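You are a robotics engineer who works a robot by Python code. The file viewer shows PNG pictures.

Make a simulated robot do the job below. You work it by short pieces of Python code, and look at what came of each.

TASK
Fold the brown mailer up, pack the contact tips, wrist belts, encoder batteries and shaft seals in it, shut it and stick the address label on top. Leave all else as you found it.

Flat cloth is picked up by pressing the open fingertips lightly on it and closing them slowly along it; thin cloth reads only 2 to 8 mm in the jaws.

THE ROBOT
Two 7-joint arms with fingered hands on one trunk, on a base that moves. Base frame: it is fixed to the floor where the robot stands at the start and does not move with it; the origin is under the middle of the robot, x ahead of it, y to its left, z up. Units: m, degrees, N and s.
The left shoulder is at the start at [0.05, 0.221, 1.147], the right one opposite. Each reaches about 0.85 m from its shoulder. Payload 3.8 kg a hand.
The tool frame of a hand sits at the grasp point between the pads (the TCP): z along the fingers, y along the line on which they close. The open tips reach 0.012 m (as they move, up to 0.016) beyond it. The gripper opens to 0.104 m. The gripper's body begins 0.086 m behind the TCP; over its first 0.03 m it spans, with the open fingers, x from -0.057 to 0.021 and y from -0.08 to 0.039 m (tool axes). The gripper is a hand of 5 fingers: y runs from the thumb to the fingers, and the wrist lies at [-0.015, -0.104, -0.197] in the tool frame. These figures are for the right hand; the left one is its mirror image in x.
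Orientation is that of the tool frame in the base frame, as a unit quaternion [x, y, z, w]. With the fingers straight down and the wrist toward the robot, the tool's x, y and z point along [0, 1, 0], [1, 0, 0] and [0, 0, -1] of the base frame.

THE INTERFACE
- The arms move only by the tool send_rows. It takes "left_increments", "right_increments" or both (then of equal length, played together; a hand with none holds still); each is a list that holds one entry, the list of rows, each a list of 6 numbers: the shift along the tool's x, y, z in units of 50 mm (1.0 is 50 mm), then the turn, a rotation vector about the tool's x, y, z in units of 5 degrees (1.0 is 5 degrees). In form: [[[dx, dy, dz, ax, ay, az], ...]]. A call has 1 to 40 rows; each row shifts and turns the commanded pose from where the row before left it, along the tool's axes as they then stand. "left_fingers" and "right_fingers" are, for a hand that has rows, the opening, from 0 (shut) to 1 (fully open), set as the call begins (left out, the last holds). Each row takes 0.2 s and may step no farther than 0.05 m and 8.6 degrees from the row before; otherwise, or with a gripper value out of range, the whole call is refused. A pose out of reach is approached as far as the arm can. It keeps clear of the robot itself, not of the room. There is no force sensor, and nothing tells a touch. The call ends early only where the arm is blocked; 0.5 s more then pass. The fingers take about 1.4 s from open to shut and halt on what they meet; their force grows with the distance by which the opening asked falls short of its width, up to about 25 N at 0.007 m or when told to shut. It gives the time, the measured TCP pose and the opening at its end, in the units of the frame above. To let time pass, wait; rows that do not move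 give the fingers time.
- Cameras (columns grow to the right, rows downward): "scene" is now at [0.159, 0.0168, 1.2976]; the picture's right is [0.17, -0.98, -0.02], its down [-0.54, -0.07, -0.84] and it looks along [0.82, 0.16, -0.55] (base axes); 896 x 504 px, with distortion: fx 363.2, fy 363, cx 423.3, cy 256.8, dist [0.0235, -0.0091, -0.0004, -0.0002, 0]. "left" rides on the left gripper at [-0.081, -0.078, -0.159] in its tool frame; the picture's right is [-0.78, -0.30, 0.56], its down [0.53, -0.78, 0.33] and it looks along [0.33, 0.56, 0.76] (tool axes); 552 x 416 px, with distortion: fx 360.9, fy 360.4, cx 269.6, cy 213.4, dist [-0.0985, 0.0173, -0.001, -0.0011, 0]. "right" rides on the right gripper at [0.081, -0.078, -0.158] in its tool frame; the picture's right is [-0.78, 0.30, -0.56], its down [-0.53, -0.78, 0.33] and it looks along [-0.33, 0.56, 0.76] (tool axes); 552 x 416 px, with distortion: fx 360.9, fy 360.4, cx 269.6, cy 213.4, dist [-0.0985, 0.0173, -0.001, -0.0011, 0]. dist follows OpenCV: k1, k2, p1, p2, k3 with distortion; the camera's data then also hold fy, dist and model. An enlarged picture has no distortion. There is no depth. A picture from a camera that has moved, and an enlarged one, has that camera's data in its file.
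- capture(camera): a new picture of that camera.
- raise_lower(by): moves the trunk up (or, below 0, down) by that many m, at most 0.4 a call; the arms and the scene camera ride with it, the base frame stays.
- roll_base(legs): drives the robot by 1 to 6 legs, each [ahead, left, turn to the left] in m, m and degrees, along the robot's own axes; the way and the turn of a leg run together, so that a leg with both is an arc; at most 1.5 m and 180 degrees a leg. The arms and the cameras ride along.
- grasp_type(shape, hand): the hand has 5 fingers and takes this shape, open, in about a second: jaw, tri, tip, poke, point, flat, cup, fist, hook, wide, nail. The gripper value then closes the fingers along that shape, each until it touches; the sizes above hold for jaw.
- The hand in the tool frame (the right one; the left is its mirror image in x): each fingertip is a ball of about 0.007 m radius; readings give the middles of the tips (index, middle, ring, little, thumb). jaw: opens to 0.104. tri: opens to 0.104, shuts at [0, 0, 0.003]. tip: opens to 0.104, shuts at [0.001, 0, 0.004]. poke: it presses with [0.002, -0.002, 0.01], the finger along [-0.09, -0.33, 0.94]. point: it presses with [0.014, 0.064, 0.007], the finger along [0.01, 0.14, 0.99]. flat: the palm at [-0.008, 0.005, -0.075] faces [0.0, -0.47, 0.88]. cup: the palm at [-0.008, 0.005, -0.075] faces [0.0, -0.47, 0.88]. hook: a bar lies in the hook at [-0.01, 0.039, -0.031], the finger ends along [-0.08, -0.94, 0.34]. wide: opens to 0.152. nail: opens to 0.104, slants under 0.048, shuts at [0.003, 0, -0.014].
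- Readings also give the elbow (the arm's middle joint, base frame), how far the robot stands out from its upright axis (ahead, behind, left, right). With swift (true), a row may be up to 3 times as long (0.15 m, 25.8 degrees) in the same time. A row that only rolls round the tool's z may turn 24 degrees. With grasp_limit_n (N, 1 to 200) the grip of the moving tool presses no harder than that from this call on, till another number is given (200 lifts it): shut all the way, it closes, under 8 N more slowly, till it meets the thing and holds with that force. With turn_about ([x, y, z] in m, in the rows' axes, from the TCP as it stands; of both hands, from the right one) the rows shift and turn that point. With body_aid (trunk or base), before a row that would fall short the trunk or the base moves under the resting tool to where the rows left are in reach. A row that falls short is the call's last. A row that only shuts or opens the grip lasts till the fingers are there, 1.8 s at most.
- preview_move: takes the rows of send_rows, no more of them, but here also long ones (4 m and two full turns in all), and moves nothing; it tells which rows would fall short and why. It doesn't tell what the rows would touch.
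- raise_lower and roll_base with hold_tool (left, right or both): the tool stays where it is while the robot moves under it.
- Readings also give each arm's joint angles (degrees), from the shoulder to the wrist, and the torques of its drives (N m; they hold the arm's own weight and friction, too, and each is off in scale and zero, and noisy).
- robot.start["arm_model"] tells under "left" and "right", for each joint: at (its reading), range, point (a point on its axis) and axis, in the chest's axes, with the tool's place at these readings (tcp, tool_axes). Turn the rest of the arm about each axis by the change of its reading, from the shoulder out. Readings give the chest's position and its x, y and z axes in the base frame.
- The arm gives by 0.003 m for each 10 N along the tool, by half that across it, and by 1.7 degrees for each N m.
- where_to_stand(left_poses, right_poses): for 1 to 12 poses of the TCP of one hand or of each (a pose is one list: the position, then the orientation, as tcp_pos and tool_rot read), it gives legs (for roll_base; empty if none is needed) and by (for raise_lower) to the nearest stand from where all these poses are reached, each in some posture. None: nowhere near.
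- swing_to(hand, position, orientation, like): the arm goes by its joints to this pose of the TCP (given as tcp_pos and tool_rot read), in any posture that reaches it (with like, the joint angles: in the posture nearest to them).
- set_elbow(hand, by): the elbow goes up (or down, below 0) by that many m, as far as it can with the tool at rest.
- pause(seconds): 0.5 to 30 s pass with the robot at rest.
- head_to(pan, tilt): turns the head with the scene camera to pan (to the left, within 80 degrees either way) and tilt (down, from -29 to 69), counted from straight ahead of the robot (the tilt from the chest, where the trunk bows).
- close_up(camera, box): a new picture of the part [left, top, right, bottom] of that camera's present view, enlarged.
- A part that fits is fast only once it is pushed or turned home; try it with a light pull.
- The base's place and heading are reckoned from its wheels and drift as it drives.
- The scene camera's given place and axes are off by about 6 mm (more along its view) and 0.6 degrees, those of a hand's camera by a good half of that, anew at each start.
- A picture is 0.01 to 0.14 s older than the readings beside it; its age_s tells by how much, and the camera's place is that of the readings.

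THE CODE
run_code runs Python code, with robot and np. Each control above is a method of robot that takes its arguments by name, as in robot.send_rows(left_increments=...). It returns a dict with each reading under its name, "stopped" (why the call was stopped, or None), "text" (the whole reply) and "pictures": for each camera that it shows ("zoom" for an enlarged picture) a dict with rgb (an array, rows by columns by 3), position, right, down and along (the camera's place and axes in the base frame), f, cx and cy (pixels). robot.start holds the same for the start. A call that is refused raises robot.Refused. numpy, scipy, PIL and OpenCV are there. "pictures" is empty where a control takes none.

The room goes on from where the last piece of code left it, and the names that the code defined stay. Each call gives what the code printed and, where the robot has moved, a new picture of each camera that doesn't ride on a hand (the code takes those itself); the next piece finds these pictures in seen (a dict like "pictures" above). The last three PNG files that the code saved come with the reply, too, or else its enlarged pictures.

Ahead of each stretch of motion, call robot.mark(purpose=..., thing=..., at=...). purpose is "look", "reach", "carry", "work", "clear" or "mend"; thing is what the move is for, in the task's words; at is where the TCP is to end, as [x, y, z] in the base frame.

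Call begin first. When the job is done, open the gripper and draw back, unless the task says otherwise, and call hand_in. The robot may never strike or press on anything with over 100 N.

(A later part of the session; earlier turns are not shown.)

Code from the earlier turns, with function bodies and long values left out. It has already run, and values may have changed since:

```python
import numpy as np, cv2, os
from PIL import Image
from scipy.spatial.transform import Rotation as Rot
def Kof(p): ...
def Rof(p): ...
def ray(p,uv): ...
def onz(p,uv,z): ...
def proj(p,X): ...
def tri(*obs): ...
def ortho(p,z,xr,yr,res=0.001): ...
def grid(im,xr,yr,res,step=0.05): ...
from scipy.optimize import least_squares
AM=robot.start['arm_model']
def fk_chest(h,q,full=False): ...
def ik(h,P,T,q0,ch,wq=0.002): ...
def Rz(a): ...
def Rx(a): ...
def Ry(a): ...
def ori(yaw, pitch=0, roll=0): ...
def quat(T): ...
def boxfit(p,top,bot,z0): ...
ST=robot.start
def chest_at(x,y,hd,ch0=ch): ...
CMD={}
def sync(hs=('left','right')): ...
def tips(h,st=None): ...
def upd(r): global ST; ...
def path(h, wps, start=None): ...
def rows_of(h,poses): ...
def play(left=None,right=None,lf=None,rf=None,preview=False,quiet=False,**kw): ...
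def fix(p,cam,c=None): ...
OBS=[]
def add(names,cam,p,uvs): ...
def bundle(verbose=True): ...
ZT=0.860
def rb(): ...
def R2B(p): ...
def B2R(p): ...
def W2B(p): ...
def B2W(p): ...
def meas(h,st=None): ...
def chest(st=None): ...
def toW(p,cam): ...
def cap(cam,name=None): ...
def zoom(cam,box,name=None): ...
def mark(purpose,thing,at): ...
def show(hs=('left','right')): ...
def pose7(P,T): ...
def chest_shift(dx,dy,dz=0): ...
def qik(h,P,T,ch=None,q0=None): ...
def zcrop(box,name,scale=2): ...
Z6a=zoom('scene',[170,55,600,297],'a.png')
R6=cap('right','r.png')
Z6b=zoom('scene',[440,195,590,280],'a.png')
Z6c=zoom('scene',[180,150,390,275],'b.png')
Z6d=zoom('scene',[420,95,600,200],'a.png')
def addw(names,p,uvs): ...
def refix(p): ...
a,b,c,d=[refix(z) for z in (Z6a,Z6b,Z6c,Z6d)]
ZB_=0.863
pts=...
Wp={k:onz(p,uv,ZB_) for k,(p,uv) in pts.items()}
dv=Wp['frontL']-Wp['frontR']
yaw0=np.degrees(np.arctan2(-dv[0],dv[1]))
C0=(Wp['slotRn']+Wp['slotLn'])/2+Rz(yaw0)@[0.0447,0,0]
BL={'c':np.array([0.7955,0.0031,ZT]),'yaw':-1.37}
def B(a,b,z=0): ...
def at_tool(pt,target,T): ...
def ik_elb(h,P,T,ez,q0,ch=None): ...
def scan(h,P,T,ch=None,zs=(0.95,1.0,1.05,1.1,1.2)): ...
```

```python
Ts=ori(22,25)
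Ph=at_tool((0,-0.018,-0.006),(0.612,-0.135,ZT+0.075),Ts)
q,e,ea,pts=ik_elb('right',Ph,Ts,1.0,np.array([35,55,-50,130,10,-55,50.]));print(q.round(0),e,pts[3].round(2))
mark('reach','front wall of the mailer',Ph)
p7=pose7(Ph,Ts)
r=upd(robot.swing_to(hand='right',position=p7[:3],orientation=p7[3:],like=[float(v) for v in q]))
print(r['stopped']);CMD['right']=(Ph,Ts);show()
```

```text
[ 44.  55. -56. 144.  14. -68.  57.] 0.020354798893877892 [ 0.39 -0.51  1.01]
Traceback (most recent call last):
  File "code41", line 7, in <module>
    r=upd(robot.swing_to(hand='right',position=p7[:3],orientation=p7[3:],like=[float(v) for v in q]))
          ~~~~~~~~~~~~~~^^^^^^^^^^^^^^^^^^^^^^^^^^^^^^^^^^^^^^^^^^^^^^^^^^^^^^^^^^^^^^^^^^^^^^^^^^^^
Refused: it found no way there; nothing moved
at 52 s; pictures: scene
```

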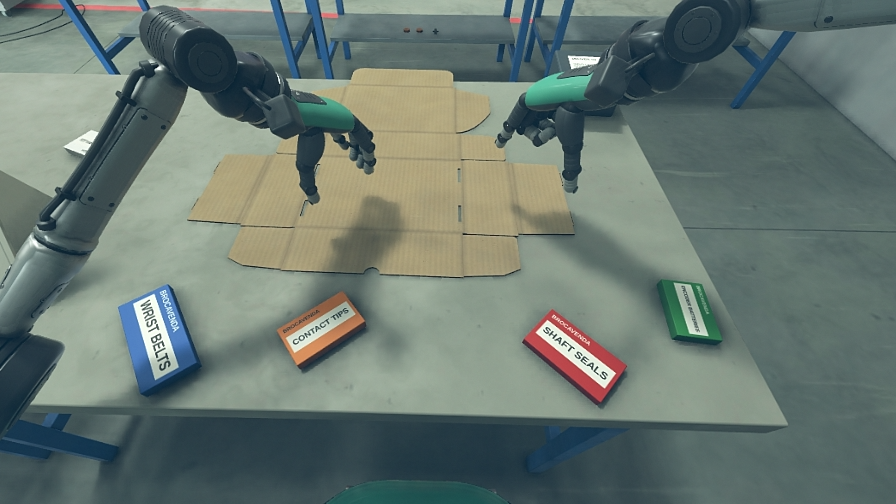

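```python
Ts=ori(25,22)
for tgt in ((0.625,-0.06,ZT+0.008),(0.64,-0.075,ZT+0.08)):
    Ph=at_tool((0,-0.018,-0.006),tgt,Ts)
    q,e,ea,pts=ik_elb('right',Ph,Ts,1.0,np.array([35,55,-50,130,10,-55,50.]));print(q.round(0),e,pts[3].round(2))
p7=pose7(Ph,Ts)
mark('reach','front wall of the mailer',Ph)
try:
    r=upd(robot.swing_to(hand='right',position=p7[:3],orientation=p7[3:],like=[float(v) for v in q]))
    print(r['stopped']);CMD['right']=(Ph,Ts);show()
except robot.Refused as ex: print(ex)
```

```text
[ 57.  44. -81. 134.   2. -69.  70.] 2.8713127044085275e-15 [ 0.45 -0.46  1.  ]
[ 55.  44. -64. 138.  15. -74.  58.] 2.1879121716876907e-12 [ 0.45 -0.46  1.  ]
None
left [0.7427 0.0556 0.9325] err mm [0. 0. 0.] 0.0deg gap 0.0755 q [ 47  34 -29 109  55 -85  -1] elb [0.45 0.31 0.97]
right [ 0.657  -0.0674  0.9404] err mm [-0.2 -0.4 -0.8] 0.2deg gap 0.0987 q [ 53  43 -62 138  15 -74  56] elb [ 0.44 -0.46  0.99]
at 56 s; pictures: scene
```

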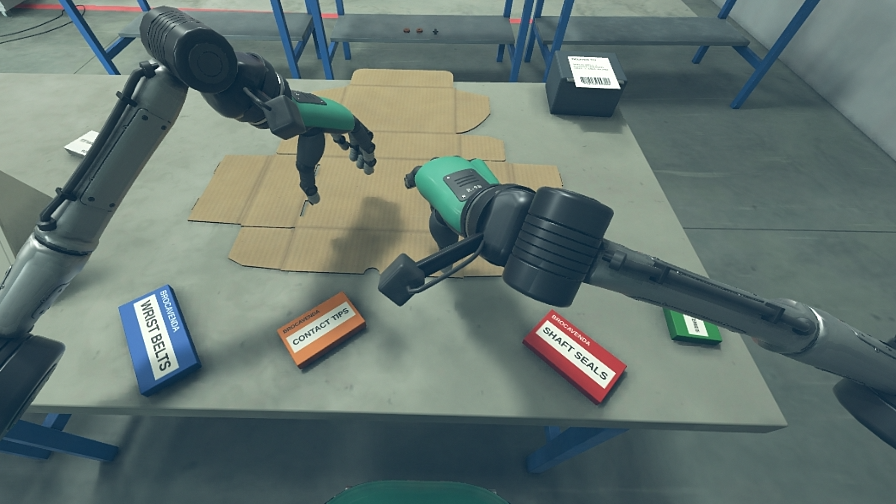

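```python
Tl=ori(-45)
Pl=B(0.015,0.055,0.0125)
mark('reach','front wall of the mailer',Pl)
pl=path('left',[(Pl+[0,0,0.015],Tl,0.03),(Pl,Tl,0.006)])
Ph=at_tool((0,-0.018,-0.006),(0.612,-0.06,ZT+0.025),Ts)
pr=path('right',[(Ph,Ts,0.012)])
play(pl,pr,rf=0.2)
print(ST['right_fingertips']);print(tips('right')[[0,4]].round(4));print(tips('left').round(4),ST['left_joint torques'])
R7=cap('right','r.png');L7=cap('left','l.png')
```

```text
left [0.8109 0.056  0.8741] err mm [-0.9 -1.7  1.6] 0.5deg gap 0.0753 q [ 50  28 -33  89  54 -75 -14] elb [0.47 0.28 0.97]
right [ 0.6273 -0.0523  0.8852] err mm [-1.8 -0.3 -1. ] 0.1deg gap 0.0264 q [ 45  42 -69 138   1 -72  60] elb [ 0.42 -0.46  0.97]
[[0.0014, 0.0183, -0.013], [-0.0095, -0.0036, -0.0466], [-0.0251, -0.0069, -0.0551], [-0.0359, -0.008, -0.0619], [0.0029, -0.0218, -0.0153]]
[[ 0.6377 -0.0459  0.9041]
 [ 0.6026 -0.0606  0.8913]]
[[0.837  0.021  0.8708]
 [0.8504 0.0331 0.8702]
 [0.8623 0.0449 0.8741]
 [0.8704 0.056  0.8882]
 [0.7784 0.0883 0.8713]] [11.05, 3.21, 3.92, 3.73, 0.0, 0.5, 0.09]
at 57 s; pictures: scene, r.png, l.png
```

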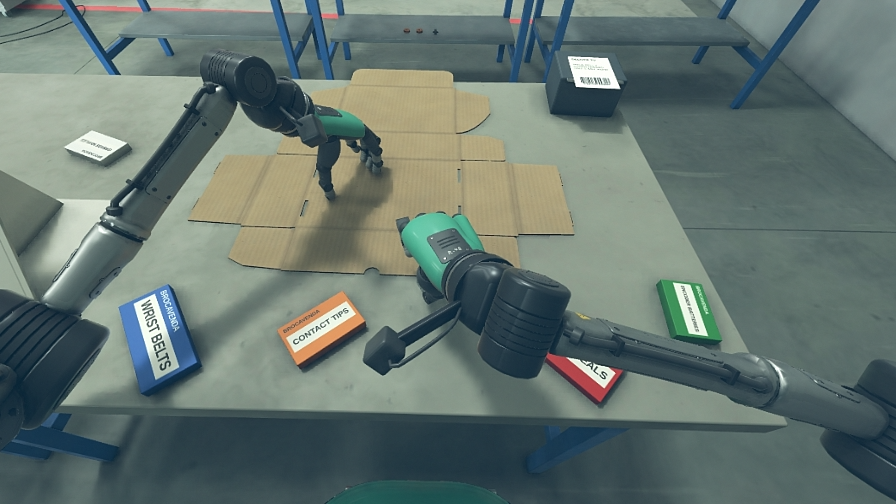

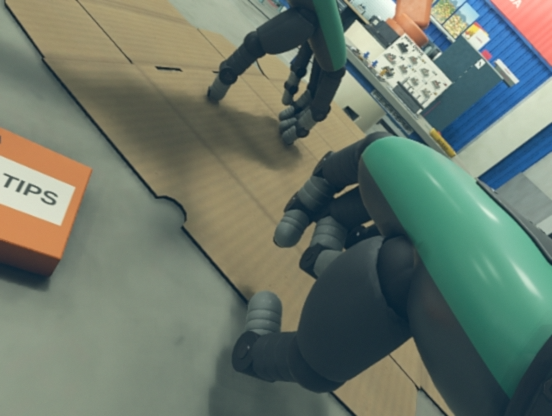

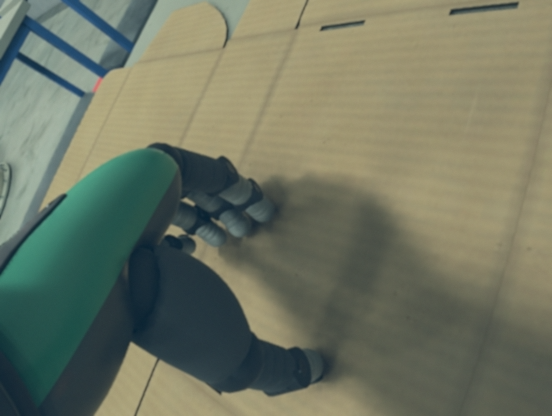

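```python
R7z=zoom('right',[190,190,370,400],'r.png');Z7=zoom('scene',[380,240,500,320],'a.png')
P,T=meas('right')
print(proj(R7z,tips('right')[[0,4]]).round(0))
def on_toolx(p,uv,h,x=0.002):
    P,T=meas(h);o=T.T@(p['position']-P);d=ray(p,uv)@T
    return o+d*((x-o[0])/d[:,0])[:,None]
```

```text
[[288.  91.]
 [243. 224.]]
at 57 s; pictures: r.png, a.png
```

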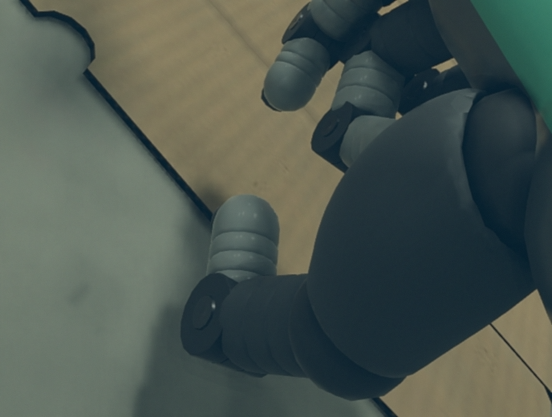

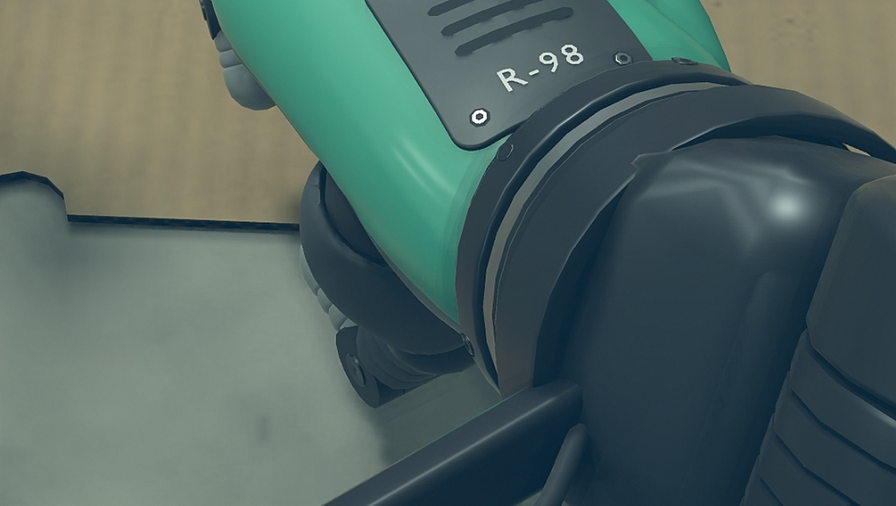

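```python
J,e=tri((R7z,(201,313)),(Z7,(355,370)));print(e)
Jt=T.T@(J-P);print('axle cap',Jt.round(4),'world',J.round(4))
tt=np.array(ST['right_fingertips'][4]);d=tt-Jt;print(d.round(4),'slant from z',np.degrees(np.arctan2(d[1],d[2])))
print(on_toolx(R7z,[(246,226),(243,275),(236,320)],'right',0.003).round(4))
```

```text
[0.0003, 0.0003]
axle cap [ 0.005  -0.0434 -0.0135] world [ 0.5841 -0.0669  0.8815]
[-0.0021  0.0216 -0.0018] slant from z 94.68479161981959
[[ 0.003  -0.0226 -0.0171]
 [ 0.003  -0.0349 -0.0226]
 [ 0.003  -0.0448 -0.0255]]
at 57 s; pictures: none, as the robot has not moved
```

```python
Ts=ori(25,10)
Ph=at_tool((0.002,-0.026,-0.011),(0.612,-0.06,ZT+0.018),Ts)
mark('reach','front wall of the mailer',Ph)
play(path('left',[(Pl+[0,0,-0.001],Tl)]),path('right',[(Ph,Ts,0.012,4)]),rf=0.31)
print(ST['right_fingertips']);print(tips('right')[[0,4]].round(4));print(tips('left').round(4),ST['left_joint torques'])
R7z=zoom('right',[170,220,370,416],'r.png');Z7=zoom('scene',[380,240,500,320],'a.png')
```

```text
left [0.8112 0.0559 0.8743] err mm [-0.6 -1.8  2.8] 0.6deg gap 0.0744 q [ 50  28 -33  89  54 -75 -14] elb [0.47 0.28 0.97]
right [ 0.6364 -0.0506  0.8714] err mm [-1.4 -0.4 -0.3] 0.4deg gap 0.0312 q [ 50  36 -66 131  17 -79  54] elb [ 0.45 -0.43  0.97]
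[[0.0025, 0.024, -0.0134], [-0.0095, -0.0036, -0.0466], [-0.0251, -0.0069, -0.0551], [-0.0373, -0.0086, -0.0606], [0.0024, -0.0235, -0.0157]]
[[ 0.6545 -0.0392  0.8888]
 [ 0.6119 -0.0594  0.8827]]
[[0.8373 0.0209 0.8711]
 [0.8507 0.0329 0.8705]
 [0.8626 0.0448 0.8744]
 [0.8707 0.0559 0.8885]
 [0.7788 0.0874 0.8702]] [10.05, 2.76, 3.36, 3.22, -0.04, 0.56, 0.14]
at 58 s; pictures: scene, r.png, a.png
```

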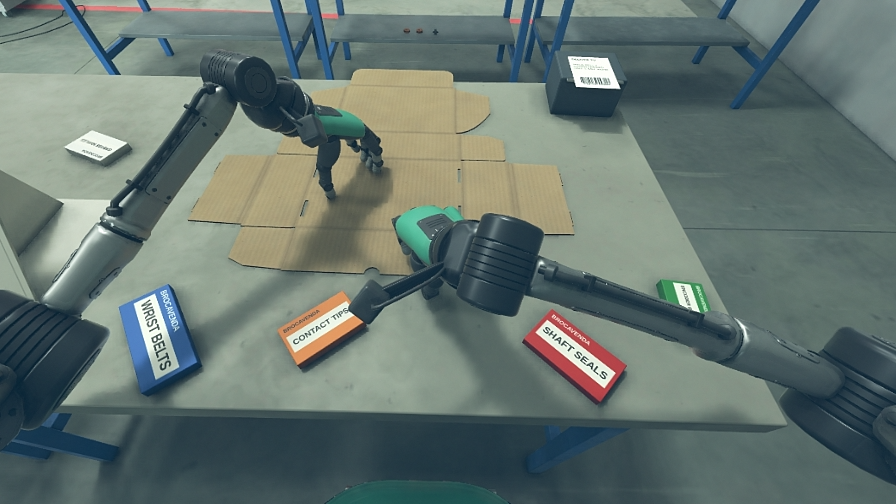

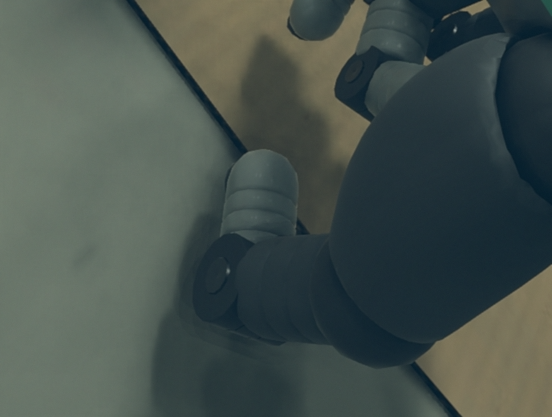

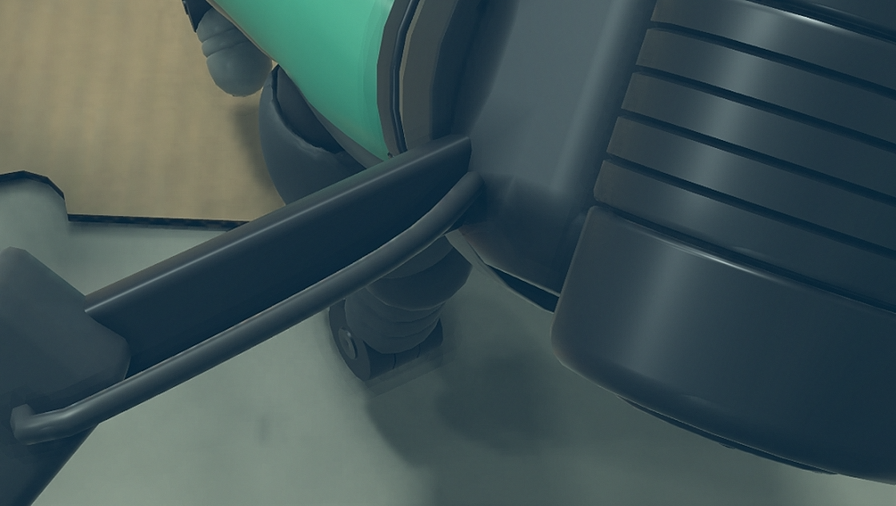

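```python
P,T=meas('right')
J,e=tri((R7z,(218,274)),(Z7,(347,345)));print(e)
Jt=T.T@(J-P);print('axle cap',Jt.round(4),'world',J.round(4))
print(proj(R7z,tips('right')[[0,4]]).round(0))
# try joint axes: draw the knuckle cylinder's axis in both pictures
for ax in ((1,0,0),(0.94,0,0.34),(0.94,0,-0.34)):
    E=J-0.02*(T@np.array(ax));print(ax,proj(R7z,E).round(0),proj(Z7,E).round(0))
```

```text
[0.0007, 0.0007]
axle cap [ 0.0072 -0.0466 -0.0191] world [ 0.5887 -0.065   0.882 ]
[[316.   7.]
 [266. 176.]]
(1, 0, 0) [298. 310.] [438. 314.]
(0.94, 0, 0.34) [313. 308.] [436. 303.]
(0.94, 0, -0.34) [275. 308.] [429. 328.]
at 58 s; pictures: none, as the robot has not moved
```

```python
Ph=at_tool((0.002,-0.04,-0.006),(0.612,-0.06,ZT+0.018),Ts)
play(None,path('right',[(Ph,Ts,0.005,4)]),rf=0.63)
print(ST['right_fingertips']);print(tips('right')[[0,4]].round(4))
R7z=zoom('right',[150,220,350,416],'r.png');Z7=zoom('scene',[380,240,500,320],'a.png')
print(proj(R7z,tips('right')[[0,4]]).round(0))
```

```text
right [ 0.6484 -0.0453  0.8788] err mm [-1.1 -0.6 -0.2] 0.3deg gap 0.0649 q [ 52  35 -66 129  19 -79  53] elb [ 0.46 -0.43  0.97]
[[-0.0003, 0.0402, -0.0007], [-0.0095, -0.0036, -0.0466], [-0.0251, -0.0069, -0.0551], [-0.0373, -0.0086, -0.0606], [-0.0002, -0.0411, -0.0018]]
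[[ 0.6842 -0.0288  0.8865]
 [ 0.6116 -0.0628  0.8734]]
[[356. -16.]
 [262. 263.]]
at 60 s; pictures: scene, r.png, a.png
```

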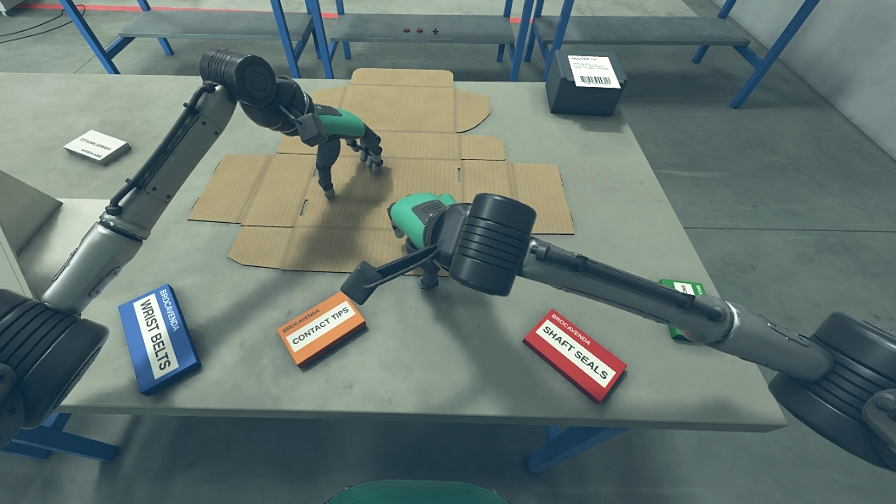

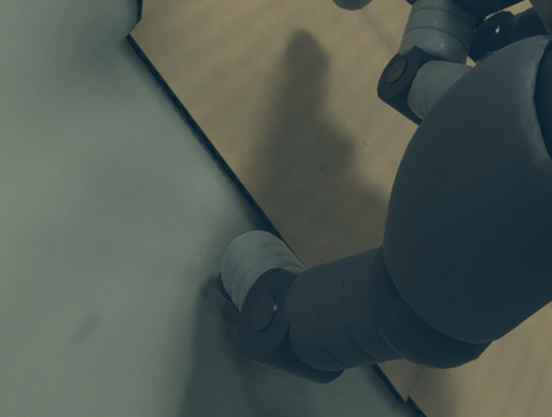

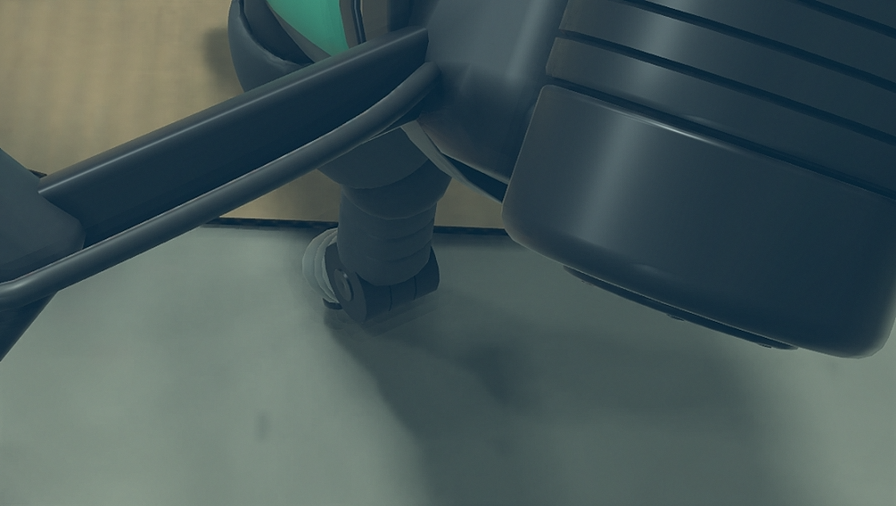

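```python
P,T=meas('right')
J,e=tri((R7z,(262,311)),(Z7,(343,288)));print(e)
Jt=T.T@(J-P);print('axle cap',Jt.round(4),'world',J.round(4))
d=np.array(ST['right_fingertips'][4])-Jt;print(d.round(4),'slant',np.degrees(np.arctan2(d[1],d[2])))
print(onz(Z7,[(230,219),(480,228)],ZT+0.003).round(4),onz(R7z,[(150,60),(260,205)],ZT+0.003).round(4))
```

```text
[0.0013, 0.0013]
axle cap [ 0.0053 -0.0526 -0.0202] world [ 0.596  -0.0639  0.8894]
[-0.0055  0.0115  0.0184] slant 31.98814495243524
[[ 0.6312 -0.039   0.863 ]
 [ 0.6301 -0.093   0.863 ]] [[ 0.6292 -0.0106  0.863 ]
 [ 0.6283 -0.0563  0.863 ]]
at 60 s; pictures: none, as the robot has not moved
```

```python
TH=np.array(ST['right_fingertips'][4])
Ts=ori(22,38)
def arc_tool(h,pt,wps):
    # waypoints for a point that rides with the tool: (target,T,step_m,step_deg)
    P0,T0=CMD[h];ps=path(h,wps,start=(P0+T0@pt,T0))
    return [(p-T@pt,T) for p,T in ps]
mark('work','front wall of the mailer',at_tool(TH,(0.622,-0.06,ZT+0.0075),Ts))
pr=arc_tool('right',TH,[((0.612,-0.06,ZT+0.013),Ts,0.01,6),((0.615,-0.06,ZT+0.0075),None,0.003),((0.622,-0.06,ZT+0.0075),None,0.004)])
play(None,pr)
print(ST['right_fingertips'][4],tips('right')[4].round(4),ST['right_joint torques'])
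R7z=zoom('right',[180,290,320,400],'r.png');Z7=zoom('scene',[380,240,500,320],'a.png')
```

```text
right [ 0.6534 -0.0471  0.8919] err mm [0.5 0.2 0.5] 0.1deg gap 0.0653 q [ 39  42 -72 134 -25 -64  71] elb [ 0.4  -0.46  0.95]
[-0.0002, -0.0411, -0.0018] [ 0.6225 -0.0599  0.868 ] [8.76, 0.24, 5.73, 4.88, -0.87, 0.54, 0.01]
at 62 s; pictures: scene, r.png, a.png
```

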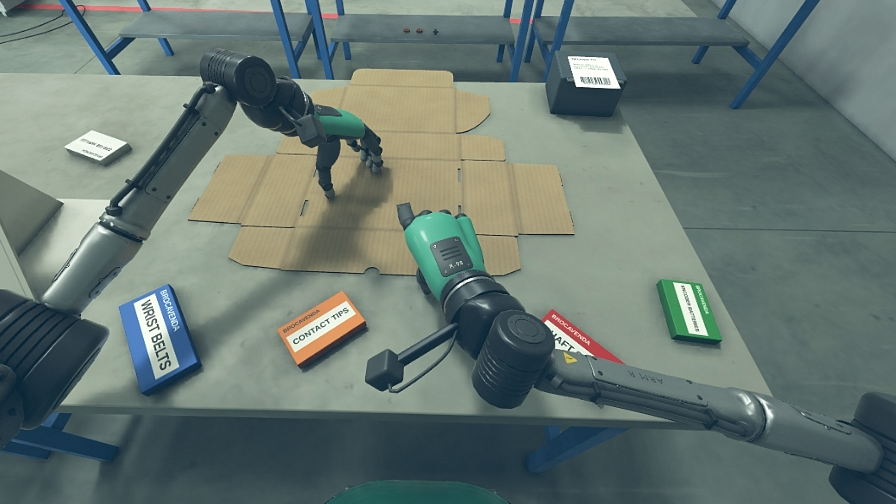

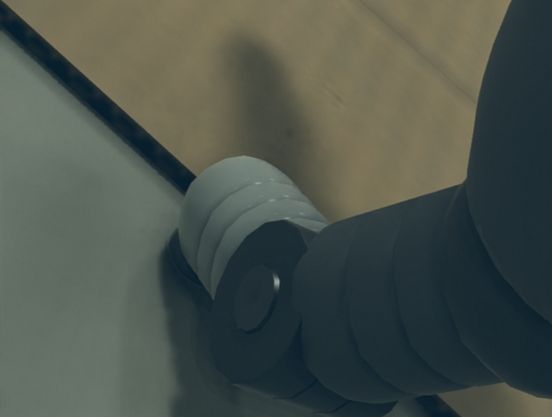

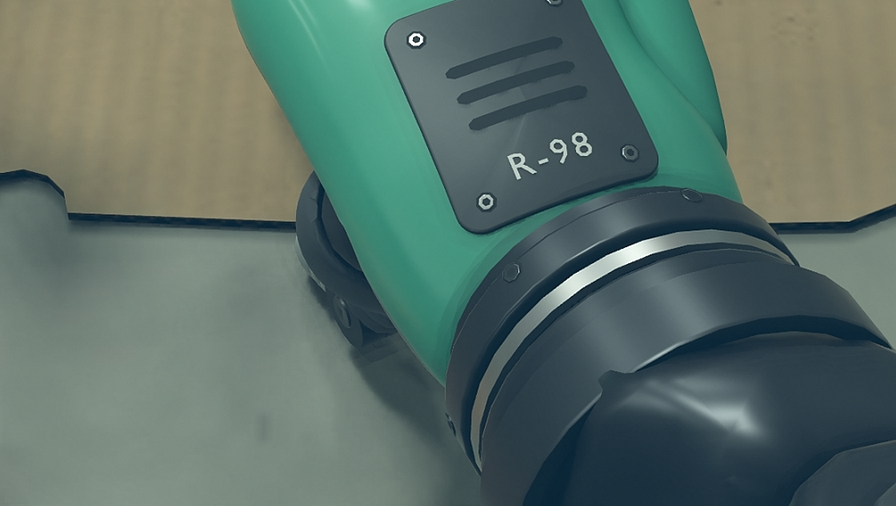

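```python
pr=arc_tool('right',TH,[((0.622,-0.06,ZT+0.0055),None,0.002),((0.630,-0.06,ZT+0.0055),None,0.003)])
play(None,pr)
print(ST['right_fingertips'][4],tips('right')[4].round(4),ST['right_joint torques']);show(['left'])
R7z=zoom('right',[180,290,320,400],'r.png');Z7=zoom('scene',[300,230,540,320],'a.png')
```

```text
right [ 0.6574 -0.0478  0.8923] err mm [-3.6 -0.6  2.9] 0.3deg gap 0.0654 q [ 40  42 -72 134 -24 -63  71] elb [ 0.4  -0.46  0.95]
[-0.0002, -0.0411, -0.0018] [ 0.6263 -0.0606  0.8686] [8.28, 1.41, 5.67, 2.61, -0.52, -0.06, -0.14]
left [0.8108 0.0563 0.8743] err mm [-1.  -1.5  2.8] 0.7deg gap 0.0754 q [ 50  28 -33  89  54 -75 -14] elb [0.47 0.28 0.97]
at 63 s; pictures: scene, r.png, a.png
```

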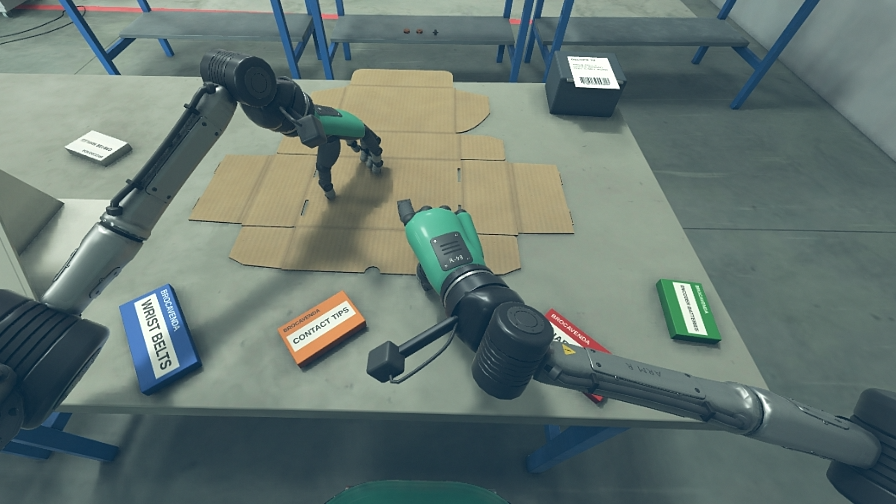

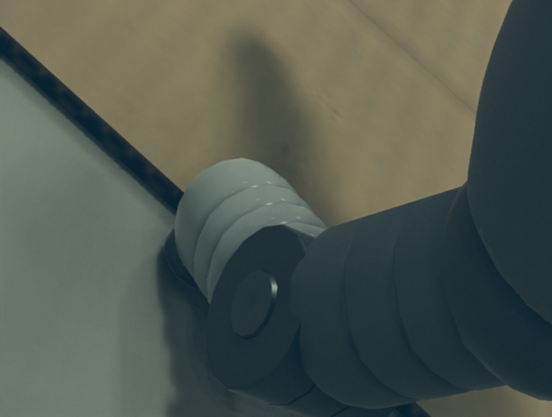

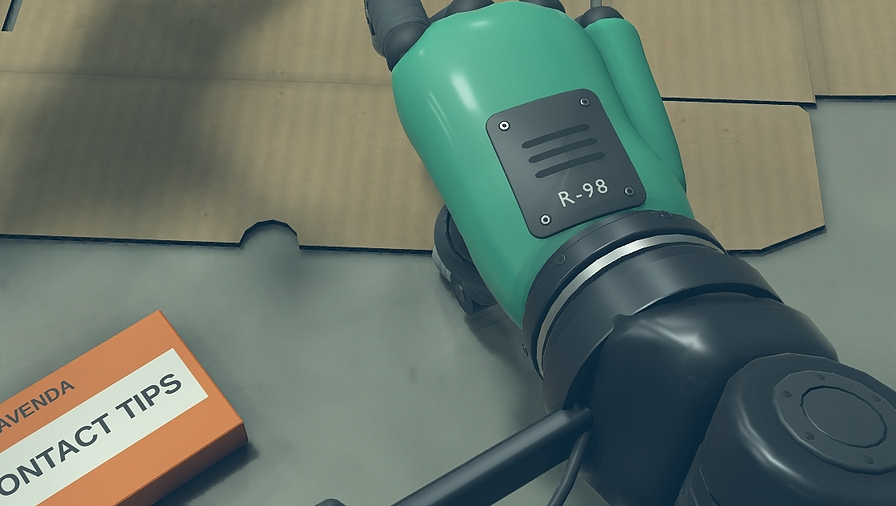

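```python
pr=arc_tool('right',TH,[((0.6295,-0.06,ZT+0.011),None,0.003),((0.632,-0.06,ZT+0.023),None,0.004)])
play(None,pr)
print(ST['right_fingertips'][4],tips('right')[4].round(4),ST['right_joint torques']);show(['left'])
R7z=zoom('right',[140,250,340,400],'r.png');Z7=zoom('scene',[220,200,540,320],'a.png')
```

```text
right [ 0.6633 -0.0474  0.9072] err mm [ 0.4 -0.1  0.3] 0.1deg gap 0.0656 q [ 41  42 -71 135 -22 -64  69] elb [ 0.4  -0.46  0.96]
[0.0007, -0.04, -0.0018] [ 0.6328 -0.059   0.884 ] [8.69, 0.05, 6.08, 4.69, -0.97, 0.5, 0.0]
left [0.8124 0.0555 0.8745] err mm [ 0.6 -2.2  3. ] 0.7deg gap 0.0752 q [ 51  28 -33  89  54 -75 -14] elb [0.47 0.28 0.97]
at 65 s; pictures: scene, r.png, a.png
```

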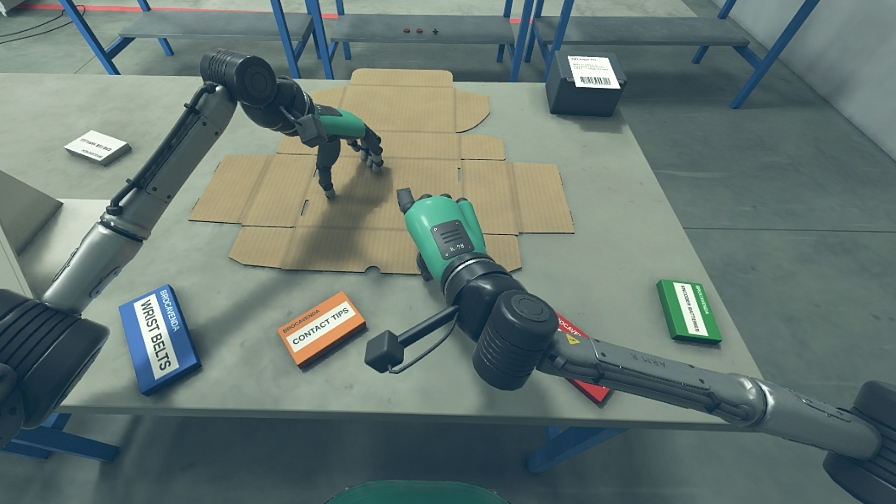

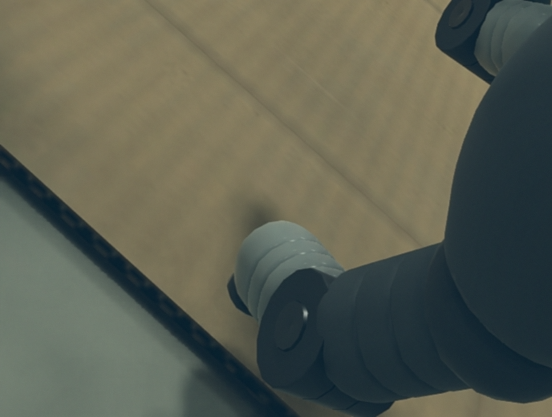

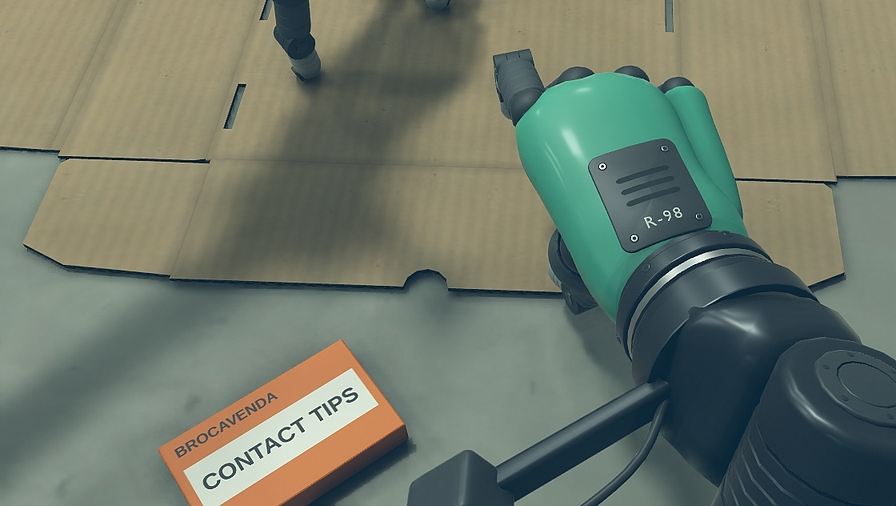

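```python
def zoom_at(cam,Xw,half,name=None,base=None):
    p=cap(cam);u,v=proj(p,Xw);H,W=p['rgb'].shape[:2];hw=half*W/H
    return zoom(cam,[max(0,u-hw),max(0,v-half),min(W,u+hw),min(H,v+half)],name)
tl=tips('left')
za=zoom_at('right',tl[4]+[0,0,0.008],26,'a.png');zb=zoom_at('scene',tl[4]+[0,0,0.008],24,'b.png');zc=zoom_at('right',tips('right')[4],45,'c.png')
print(proj(za,tl[4]),proj(zb,tl[4]),proj(zc,tips('right')[4]),za['f'],zb['f'],zc['f'])
```

```text
[241.04588983 266.68268957] [457.70646255 292.27726512] [277.82906967 203.50260965] 2771.2 3825.8 1586.0
at 65 s; pictures: a.png, b.png, c.png
```

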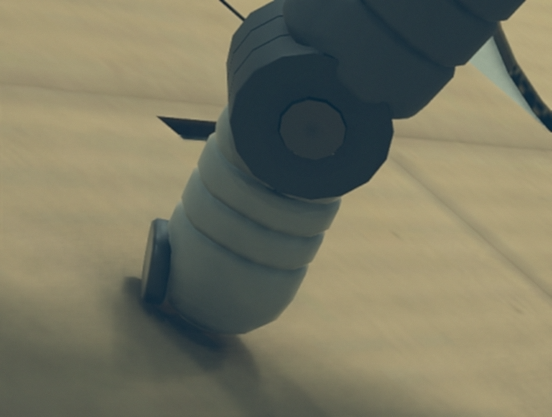

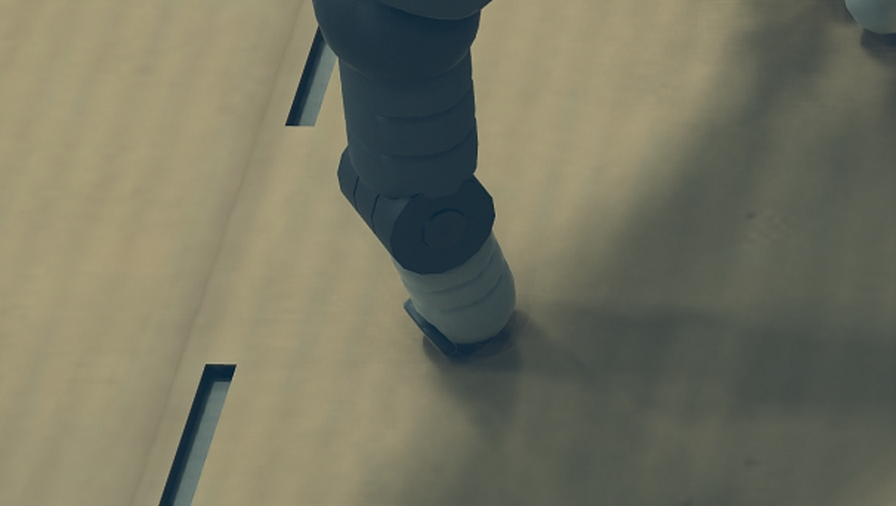

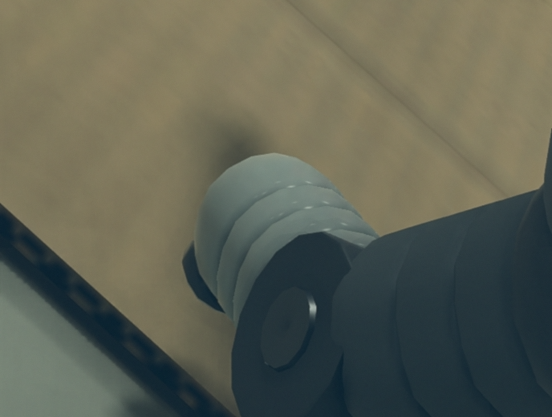

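```python
IX=np.array([0.014,0.063,0.0])
for y,yaw,pit in ((-0.03,20,0),(-0.03,30,0),(-0.05,35,0),(-0.05,45,0),(0.03,15,0)):
    T=ori(yaw,pit);print(y,yaw);qik('right',at_tool(IX,(0.618,y,ZT+0.007),T),T)
```

```text
-0.03 20
right [ 0.564 -0.065  0.867] [ 45.  33. -65. 139.  19. -96.  58.] err 0.000 0.0 elbow [ 0.43 -0.42  0.95] wrist [ 0.47 -0.11  1.06]
-0.03 30
right [ 0.57  -0.074  0.867] [ 49.  40. -65. 139.  28. -86.  51.] err 0.000 0.0 elbow [ 0.43 -0.45  0.97] wrist [ 0.49 -0.14  1.06]
-0.05 35
right [ 0.574 -0.098  0.867] [ 51.  49. -65. 140.  35. -78.  46.] err 0.000 0.0 elbow [ 0.42 -0.48  1.  ] wrist [ 0.5  -0.17  1.06]
-0.05 45
right [ 0.583 -0.104  0.867] [ 53.  53. -64. 138.  44. -69.  33.] err 0.000 0.0 elbow [ 0.42 -0.5   1.02] wrist [ 0.52 -0.19  1.06]
0.03 15
right [0.561 0.    0.867] [  43.   16.  -68.  129.    8. -106.   60.] err 0.000 0.0 elbow [ 0.44 -0.33  0.92] wrist [ 0.46 -0.04  1.06]
at 65 s; pictures: none, as the robot has not moved
```

```python
Ts=ori(25,0)
Ph=at_tool(IX,(0.612,-0.04,ZT+0.045),Ts)
mark('mend','front wall of the mailer',Ph)
play(None,path('right',[(Ph,Ts,0.02,7)]),quiet=True)
upd(robot.grasp_type(shape='point',hand='right'))
show(['right']);print(ST['right_fingertips']);print(tips('right').round(4))
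za=zoom_at('scene',tips('right')[0],40,'a.png');R8=cap('right','r.png');L8=cap('left','l.png')
```

```text
right [ 0.5618 -0.0796  0.905 ] err mm [ 0.9 -0.3  0. ] 0.3deg gap 0.0 q [ 51  38 -62 143  30 -96  56] elb [ 0.45 -0.44  0.98]
[[0.0136, 0.0656, -0.0026], [-0.0099, -0.0074, -0.0541], [-0.0247, -0.0106, -0.0557], [-0.0382, -0.0105, -0.062], [0.0181, 0.033, -0.0276]]
[[ 0.6154 -0.0394  0.9077]
 [ 0.5591 -0.0916  0.9591]
 [ 0.5625 -0.1063  0.9608]
 [ 0.5683 -0.1185  0.9671]
 [ 0.5839 -0.0491  0.9326]]
at 69 s; pictures: scene, a.png, r.png, l.png
```

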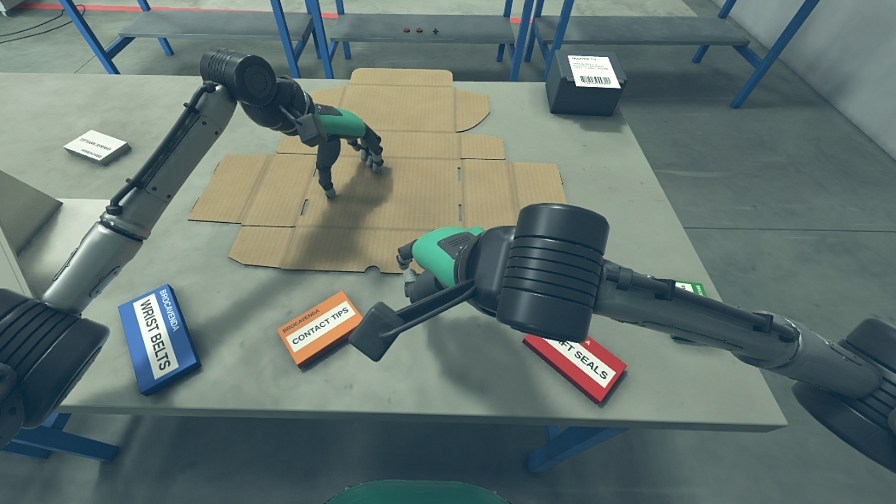

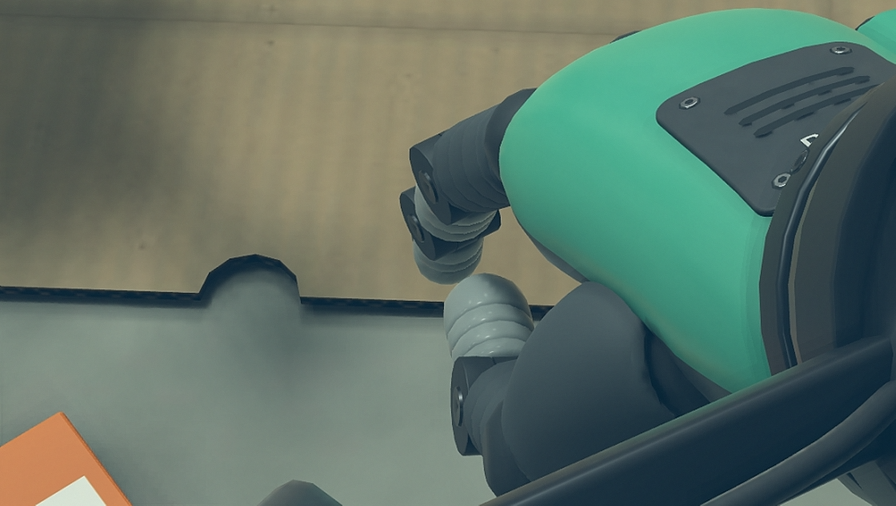

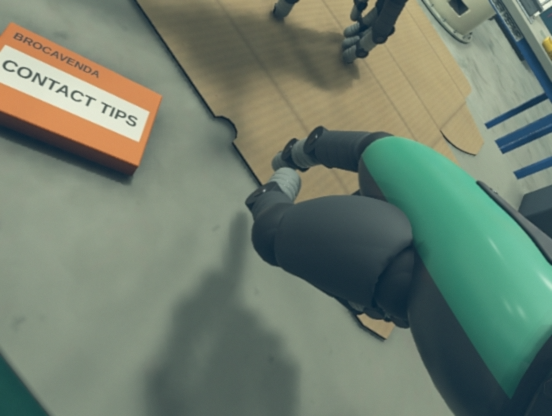

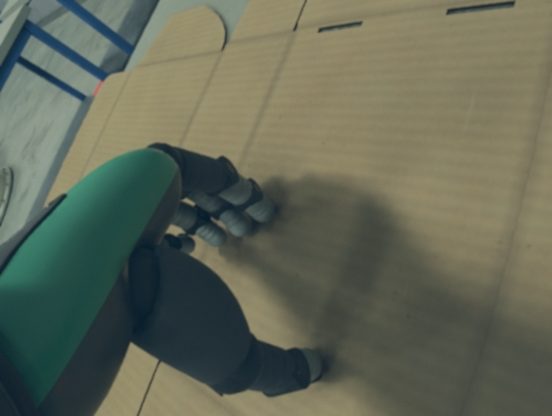

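```python
ANG=dict(F=0,K=0,lid=0,tuck=0,dL=0,dR=0,eFL=0,eFR=0,eKL=0,eKR=0,oL=0,oR=0,sL=0,sR=0,iL=0,iR=0)
def H(R=np.eye(3),t=(0,0,0)):
    M=np.eye(4);M[:3,:3]=R;M[:3,3]=t;return M
def frames(A=None,bl=None):
    A={**ANG,**(A or {})};bl=bl or BL
    # each panel frame: x away from its hinge, y along the hinge, z = inner side; folding turns x toward z
    def hinge(par,t,az,ang): return par@H(Rz(az),t)@H(Ry(-ang))
    Fb=H(Rz(bl['yaw']),bl['c']+[0,0,0.0015]);f={'base':Fb}
    f['F']=hinge(Fb,(-0.0845,0,0),180,A['F']);f['K']=hinge(Fb,(0.0845,0,0),0,A['K'])
    f['eFL']=hinge(f['F'],(0,-0.1257,0),-90,A['eFL']);f['eFR']=hinge(f['F'],(0,0.1257,0),90,A['eFR'])
    f['eKL']=hinge(f['K'],(0,0.1257,0),90,A['eKL']);f['eKR']=hinge(f['K'],(0,-0.1257,0),-90,A['eKR'])
    f['lid']=hinge(f['K'],(0.080,0,0),0,A['lid']);f['tuck']=hinge(f['lid'],(0.164,0,0),0,A['tuck'])
    f['dL']=hinge(f['lid'],(0,0.118,0),90,A['dL']);f['dR']=hinge(f['lid'],(0,-0.118,0),-90,A['dR'])
    for s,sg in (('L',1),('R',-1)):
        f['o'+s]=hinge(Fb,(0,0.128*sg,0),90*sg,A['o'+s]);f['s'+s]=hinge(f['o'+s],(0.080,0,0),0,A['s'+s]);f['i'+s]=hinge(f['s'+s],(0.0064,0,0),0,A['i'+s])
    return f
def ear(sg): return [(0,sg*0.003),(0.079,sg*0.006),(0.079,sg*0.061),(0.055,sg*0.0726),(0,sg*0.077)]
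def dust(sg): return [(0,sg*0.002),(0.02,sg*0.007),(0.045,sg*0.03),(0.07,sg*0.07),(0.07,sg*0.132),(0,sg*0.161)]
def rect(l,w): return [(0,-w),(l,-w),(l,w),(0,w)]
POLY={'base':[(-0.0845,-0.128),(0.0845,-0.128),(0.0845,0.128),(-0.0845,0.128)],'F':rect(0.0785,0.1257),'K':rect(0.0785,0.1257),'lid':rect(0.164,0.118),
'tuck':[(0,-0.112),(0.05,-0.112),(0.064,-0.106),(0.07,-0.092),(0.07,0.092),(0.064,0.106),(0.05,0.112),(0,0.112)],
'eFL':ear(1),'eFR':ear(-1),'eKL':ear(-1),'eKR':ear(1),'dL':dust(-1),'dR':dust(1)}
for s in 'LR':
    POLY['o'+s]=rect(0.08,0.0855);POLY['s'+s]=rect(0.0064,0.0815);POLY['i'+s]=[(0,-0.0815),(0.0767,-0.0785),(0.0767,0.0785),(0,0.0815)]
def PP(name,x,y=0,z=0,A=None,bl=None): return (frames(A,bl)[name]@np.array([x,y,z,1.]))[:3]
def overlay(p,name,A=None,bl=None,only=None,extra=None,scale=1):
    im=p['rgb'].copy()
    if scale!=1: im=cv2.resize(im,None,fx=scale,fy=scale,interpolation=cv2.INTER_CUBIC)
    f=frames(A,bl)
    for k,poly in POLY.items():
        if only and k not in only: continue
        Q=np.array([[x,y,0.0015,1] for x,y in poly])@f[k].T;Q=Q[:,:3]
        Q=np.concatenate([np.linspace(Q[i],Q[(i+1)%len(Q)],6) for i in range(len(Q))])
        if (((Q-p['position'])@p['along'])<0.03).any(): continue
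        uv=(proj(p,Q)+0.5)*scale-0.5
        cv2.polylines(im,[np.round(uv*8).astype(np.int32)],True,(255,0,0),1,cv2.LINE_AA,3)
    if extra is not None:
        for uv in np.array(proj(p,extra)).reshape(-1,2): cv2.circle(im,tuple(int(round(v*scale)) for v in uv),3,(0,255,255),1)
    Image.fromarray(im).save(name)
Z8=zoom('scene',[170,55,600,297]);overlay(Z8,'a.png')
Z8b=zoom('scene',[290,235,420,305]);overlay(Z8b,'b.png')
print(onz(Z8b,[(100,238),(480,252)],0.863))
```

```text
[[0.63944453 0.10016761 0.863     ]
 [0.63777186 0.02394556 0.863     ]]
at 69 s; pictures: a.png, b.png
```

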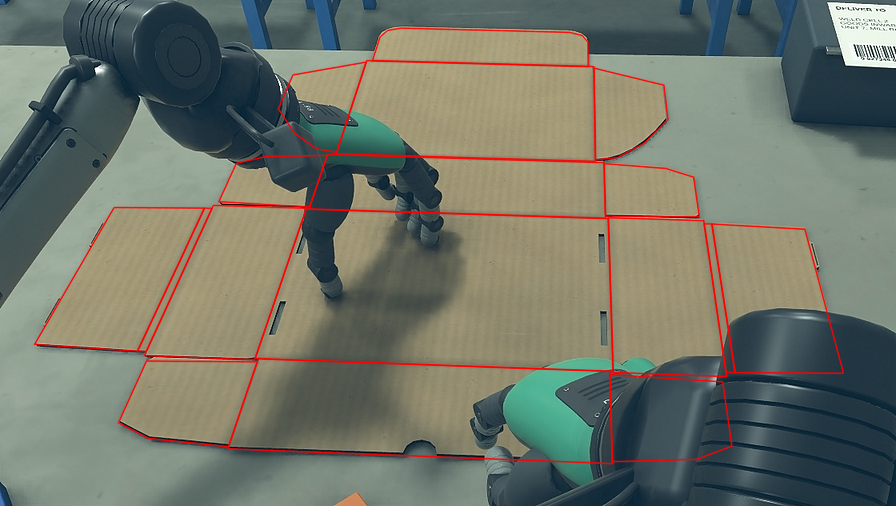

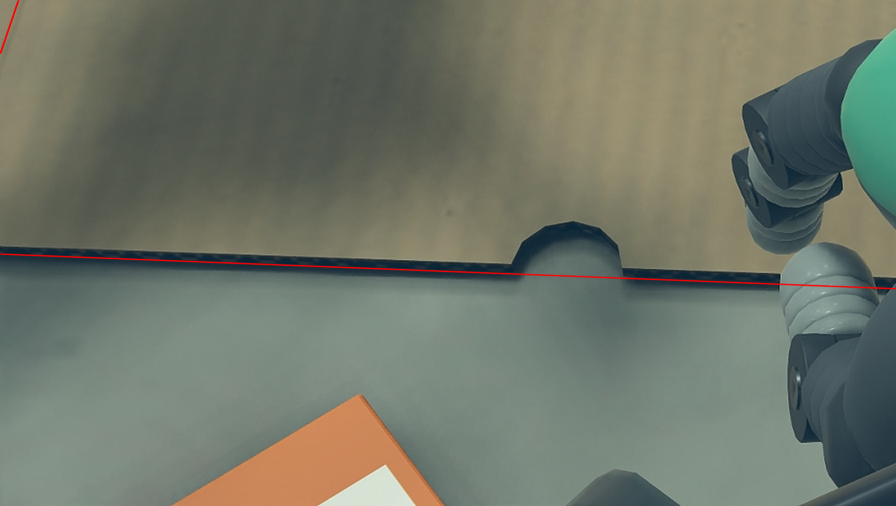

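```python
BL={'c':np.array([0.7975,0.0031,ZT]),'yaw':-1.1}
IX=np.array(ST['right_fingertips'][0])
bF=-0.043
def fw(al,inter=0.002,r=0.0785):
    a=np.radians(al);return B(-0.0845-r*np.cos(a)-0.008+inter,bF,0.0073+r*np.sin(a))
mark('work','front wall of the mailer',at_tool(IX,fw(20),Ts))
pr=arc_tool('right',IX,[(fw(0,-0.008)+[0,0,0.005],Ts,0.015),(fw(0,-0.006),None,0.003),(fw(0,0.002),None,0.003),(fw(0,0.002),None)])
play(None,pr);print(ST['right_fingertips'][0],tips('right')[0].round(4),ST['right_joint torques'])
za=zoom_at('right',tips('right')[0],45,'a.png')
pr=arc_tool('right',IX,[(fw(al,0.002+al*0.00006),None,0.02) for al in (1.5,3,5,8,11,14,17,20)])
play(None,pr);print(ST['right_fingertips'][0],tips('right')[0].round(4),ST['right_joint torques'])
za=zoom_at('right',tips('right')[0],70,'b.png')
```

```text
right [ 0.5732 -0.0769  0.864 ] err mm [-0.8 -0.2 -0.7] 0.4deg gap 0.0959 q [ 48  39 -65 139  25 -89  55] elb [ 0.44 -0.45  0.97]
[0.0142, 0.0636, -0.001] [ 0.6248 -0.0371  0.8653] [9.39, 0.12, 6.03, 3.25, -0.38, 0.21, -0.05]
right [ 0.5817 -0.0767  0.8912] err mm [ 1.7  0.1 -0.3] 0.3deg gap 0.0001 q [ 50  38 -62 139  29 -92  54] elb [ 0.44 -0.44  0.97]
[0.0139, 0.0618, -0.0001] [ 0.6317 -0.0379  0.8914] [9.99, -0.19, 6.18, 3.15, -0.42, 0.45, -0.02]
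at 73 s; pictures: scene, a.png, b.png
```

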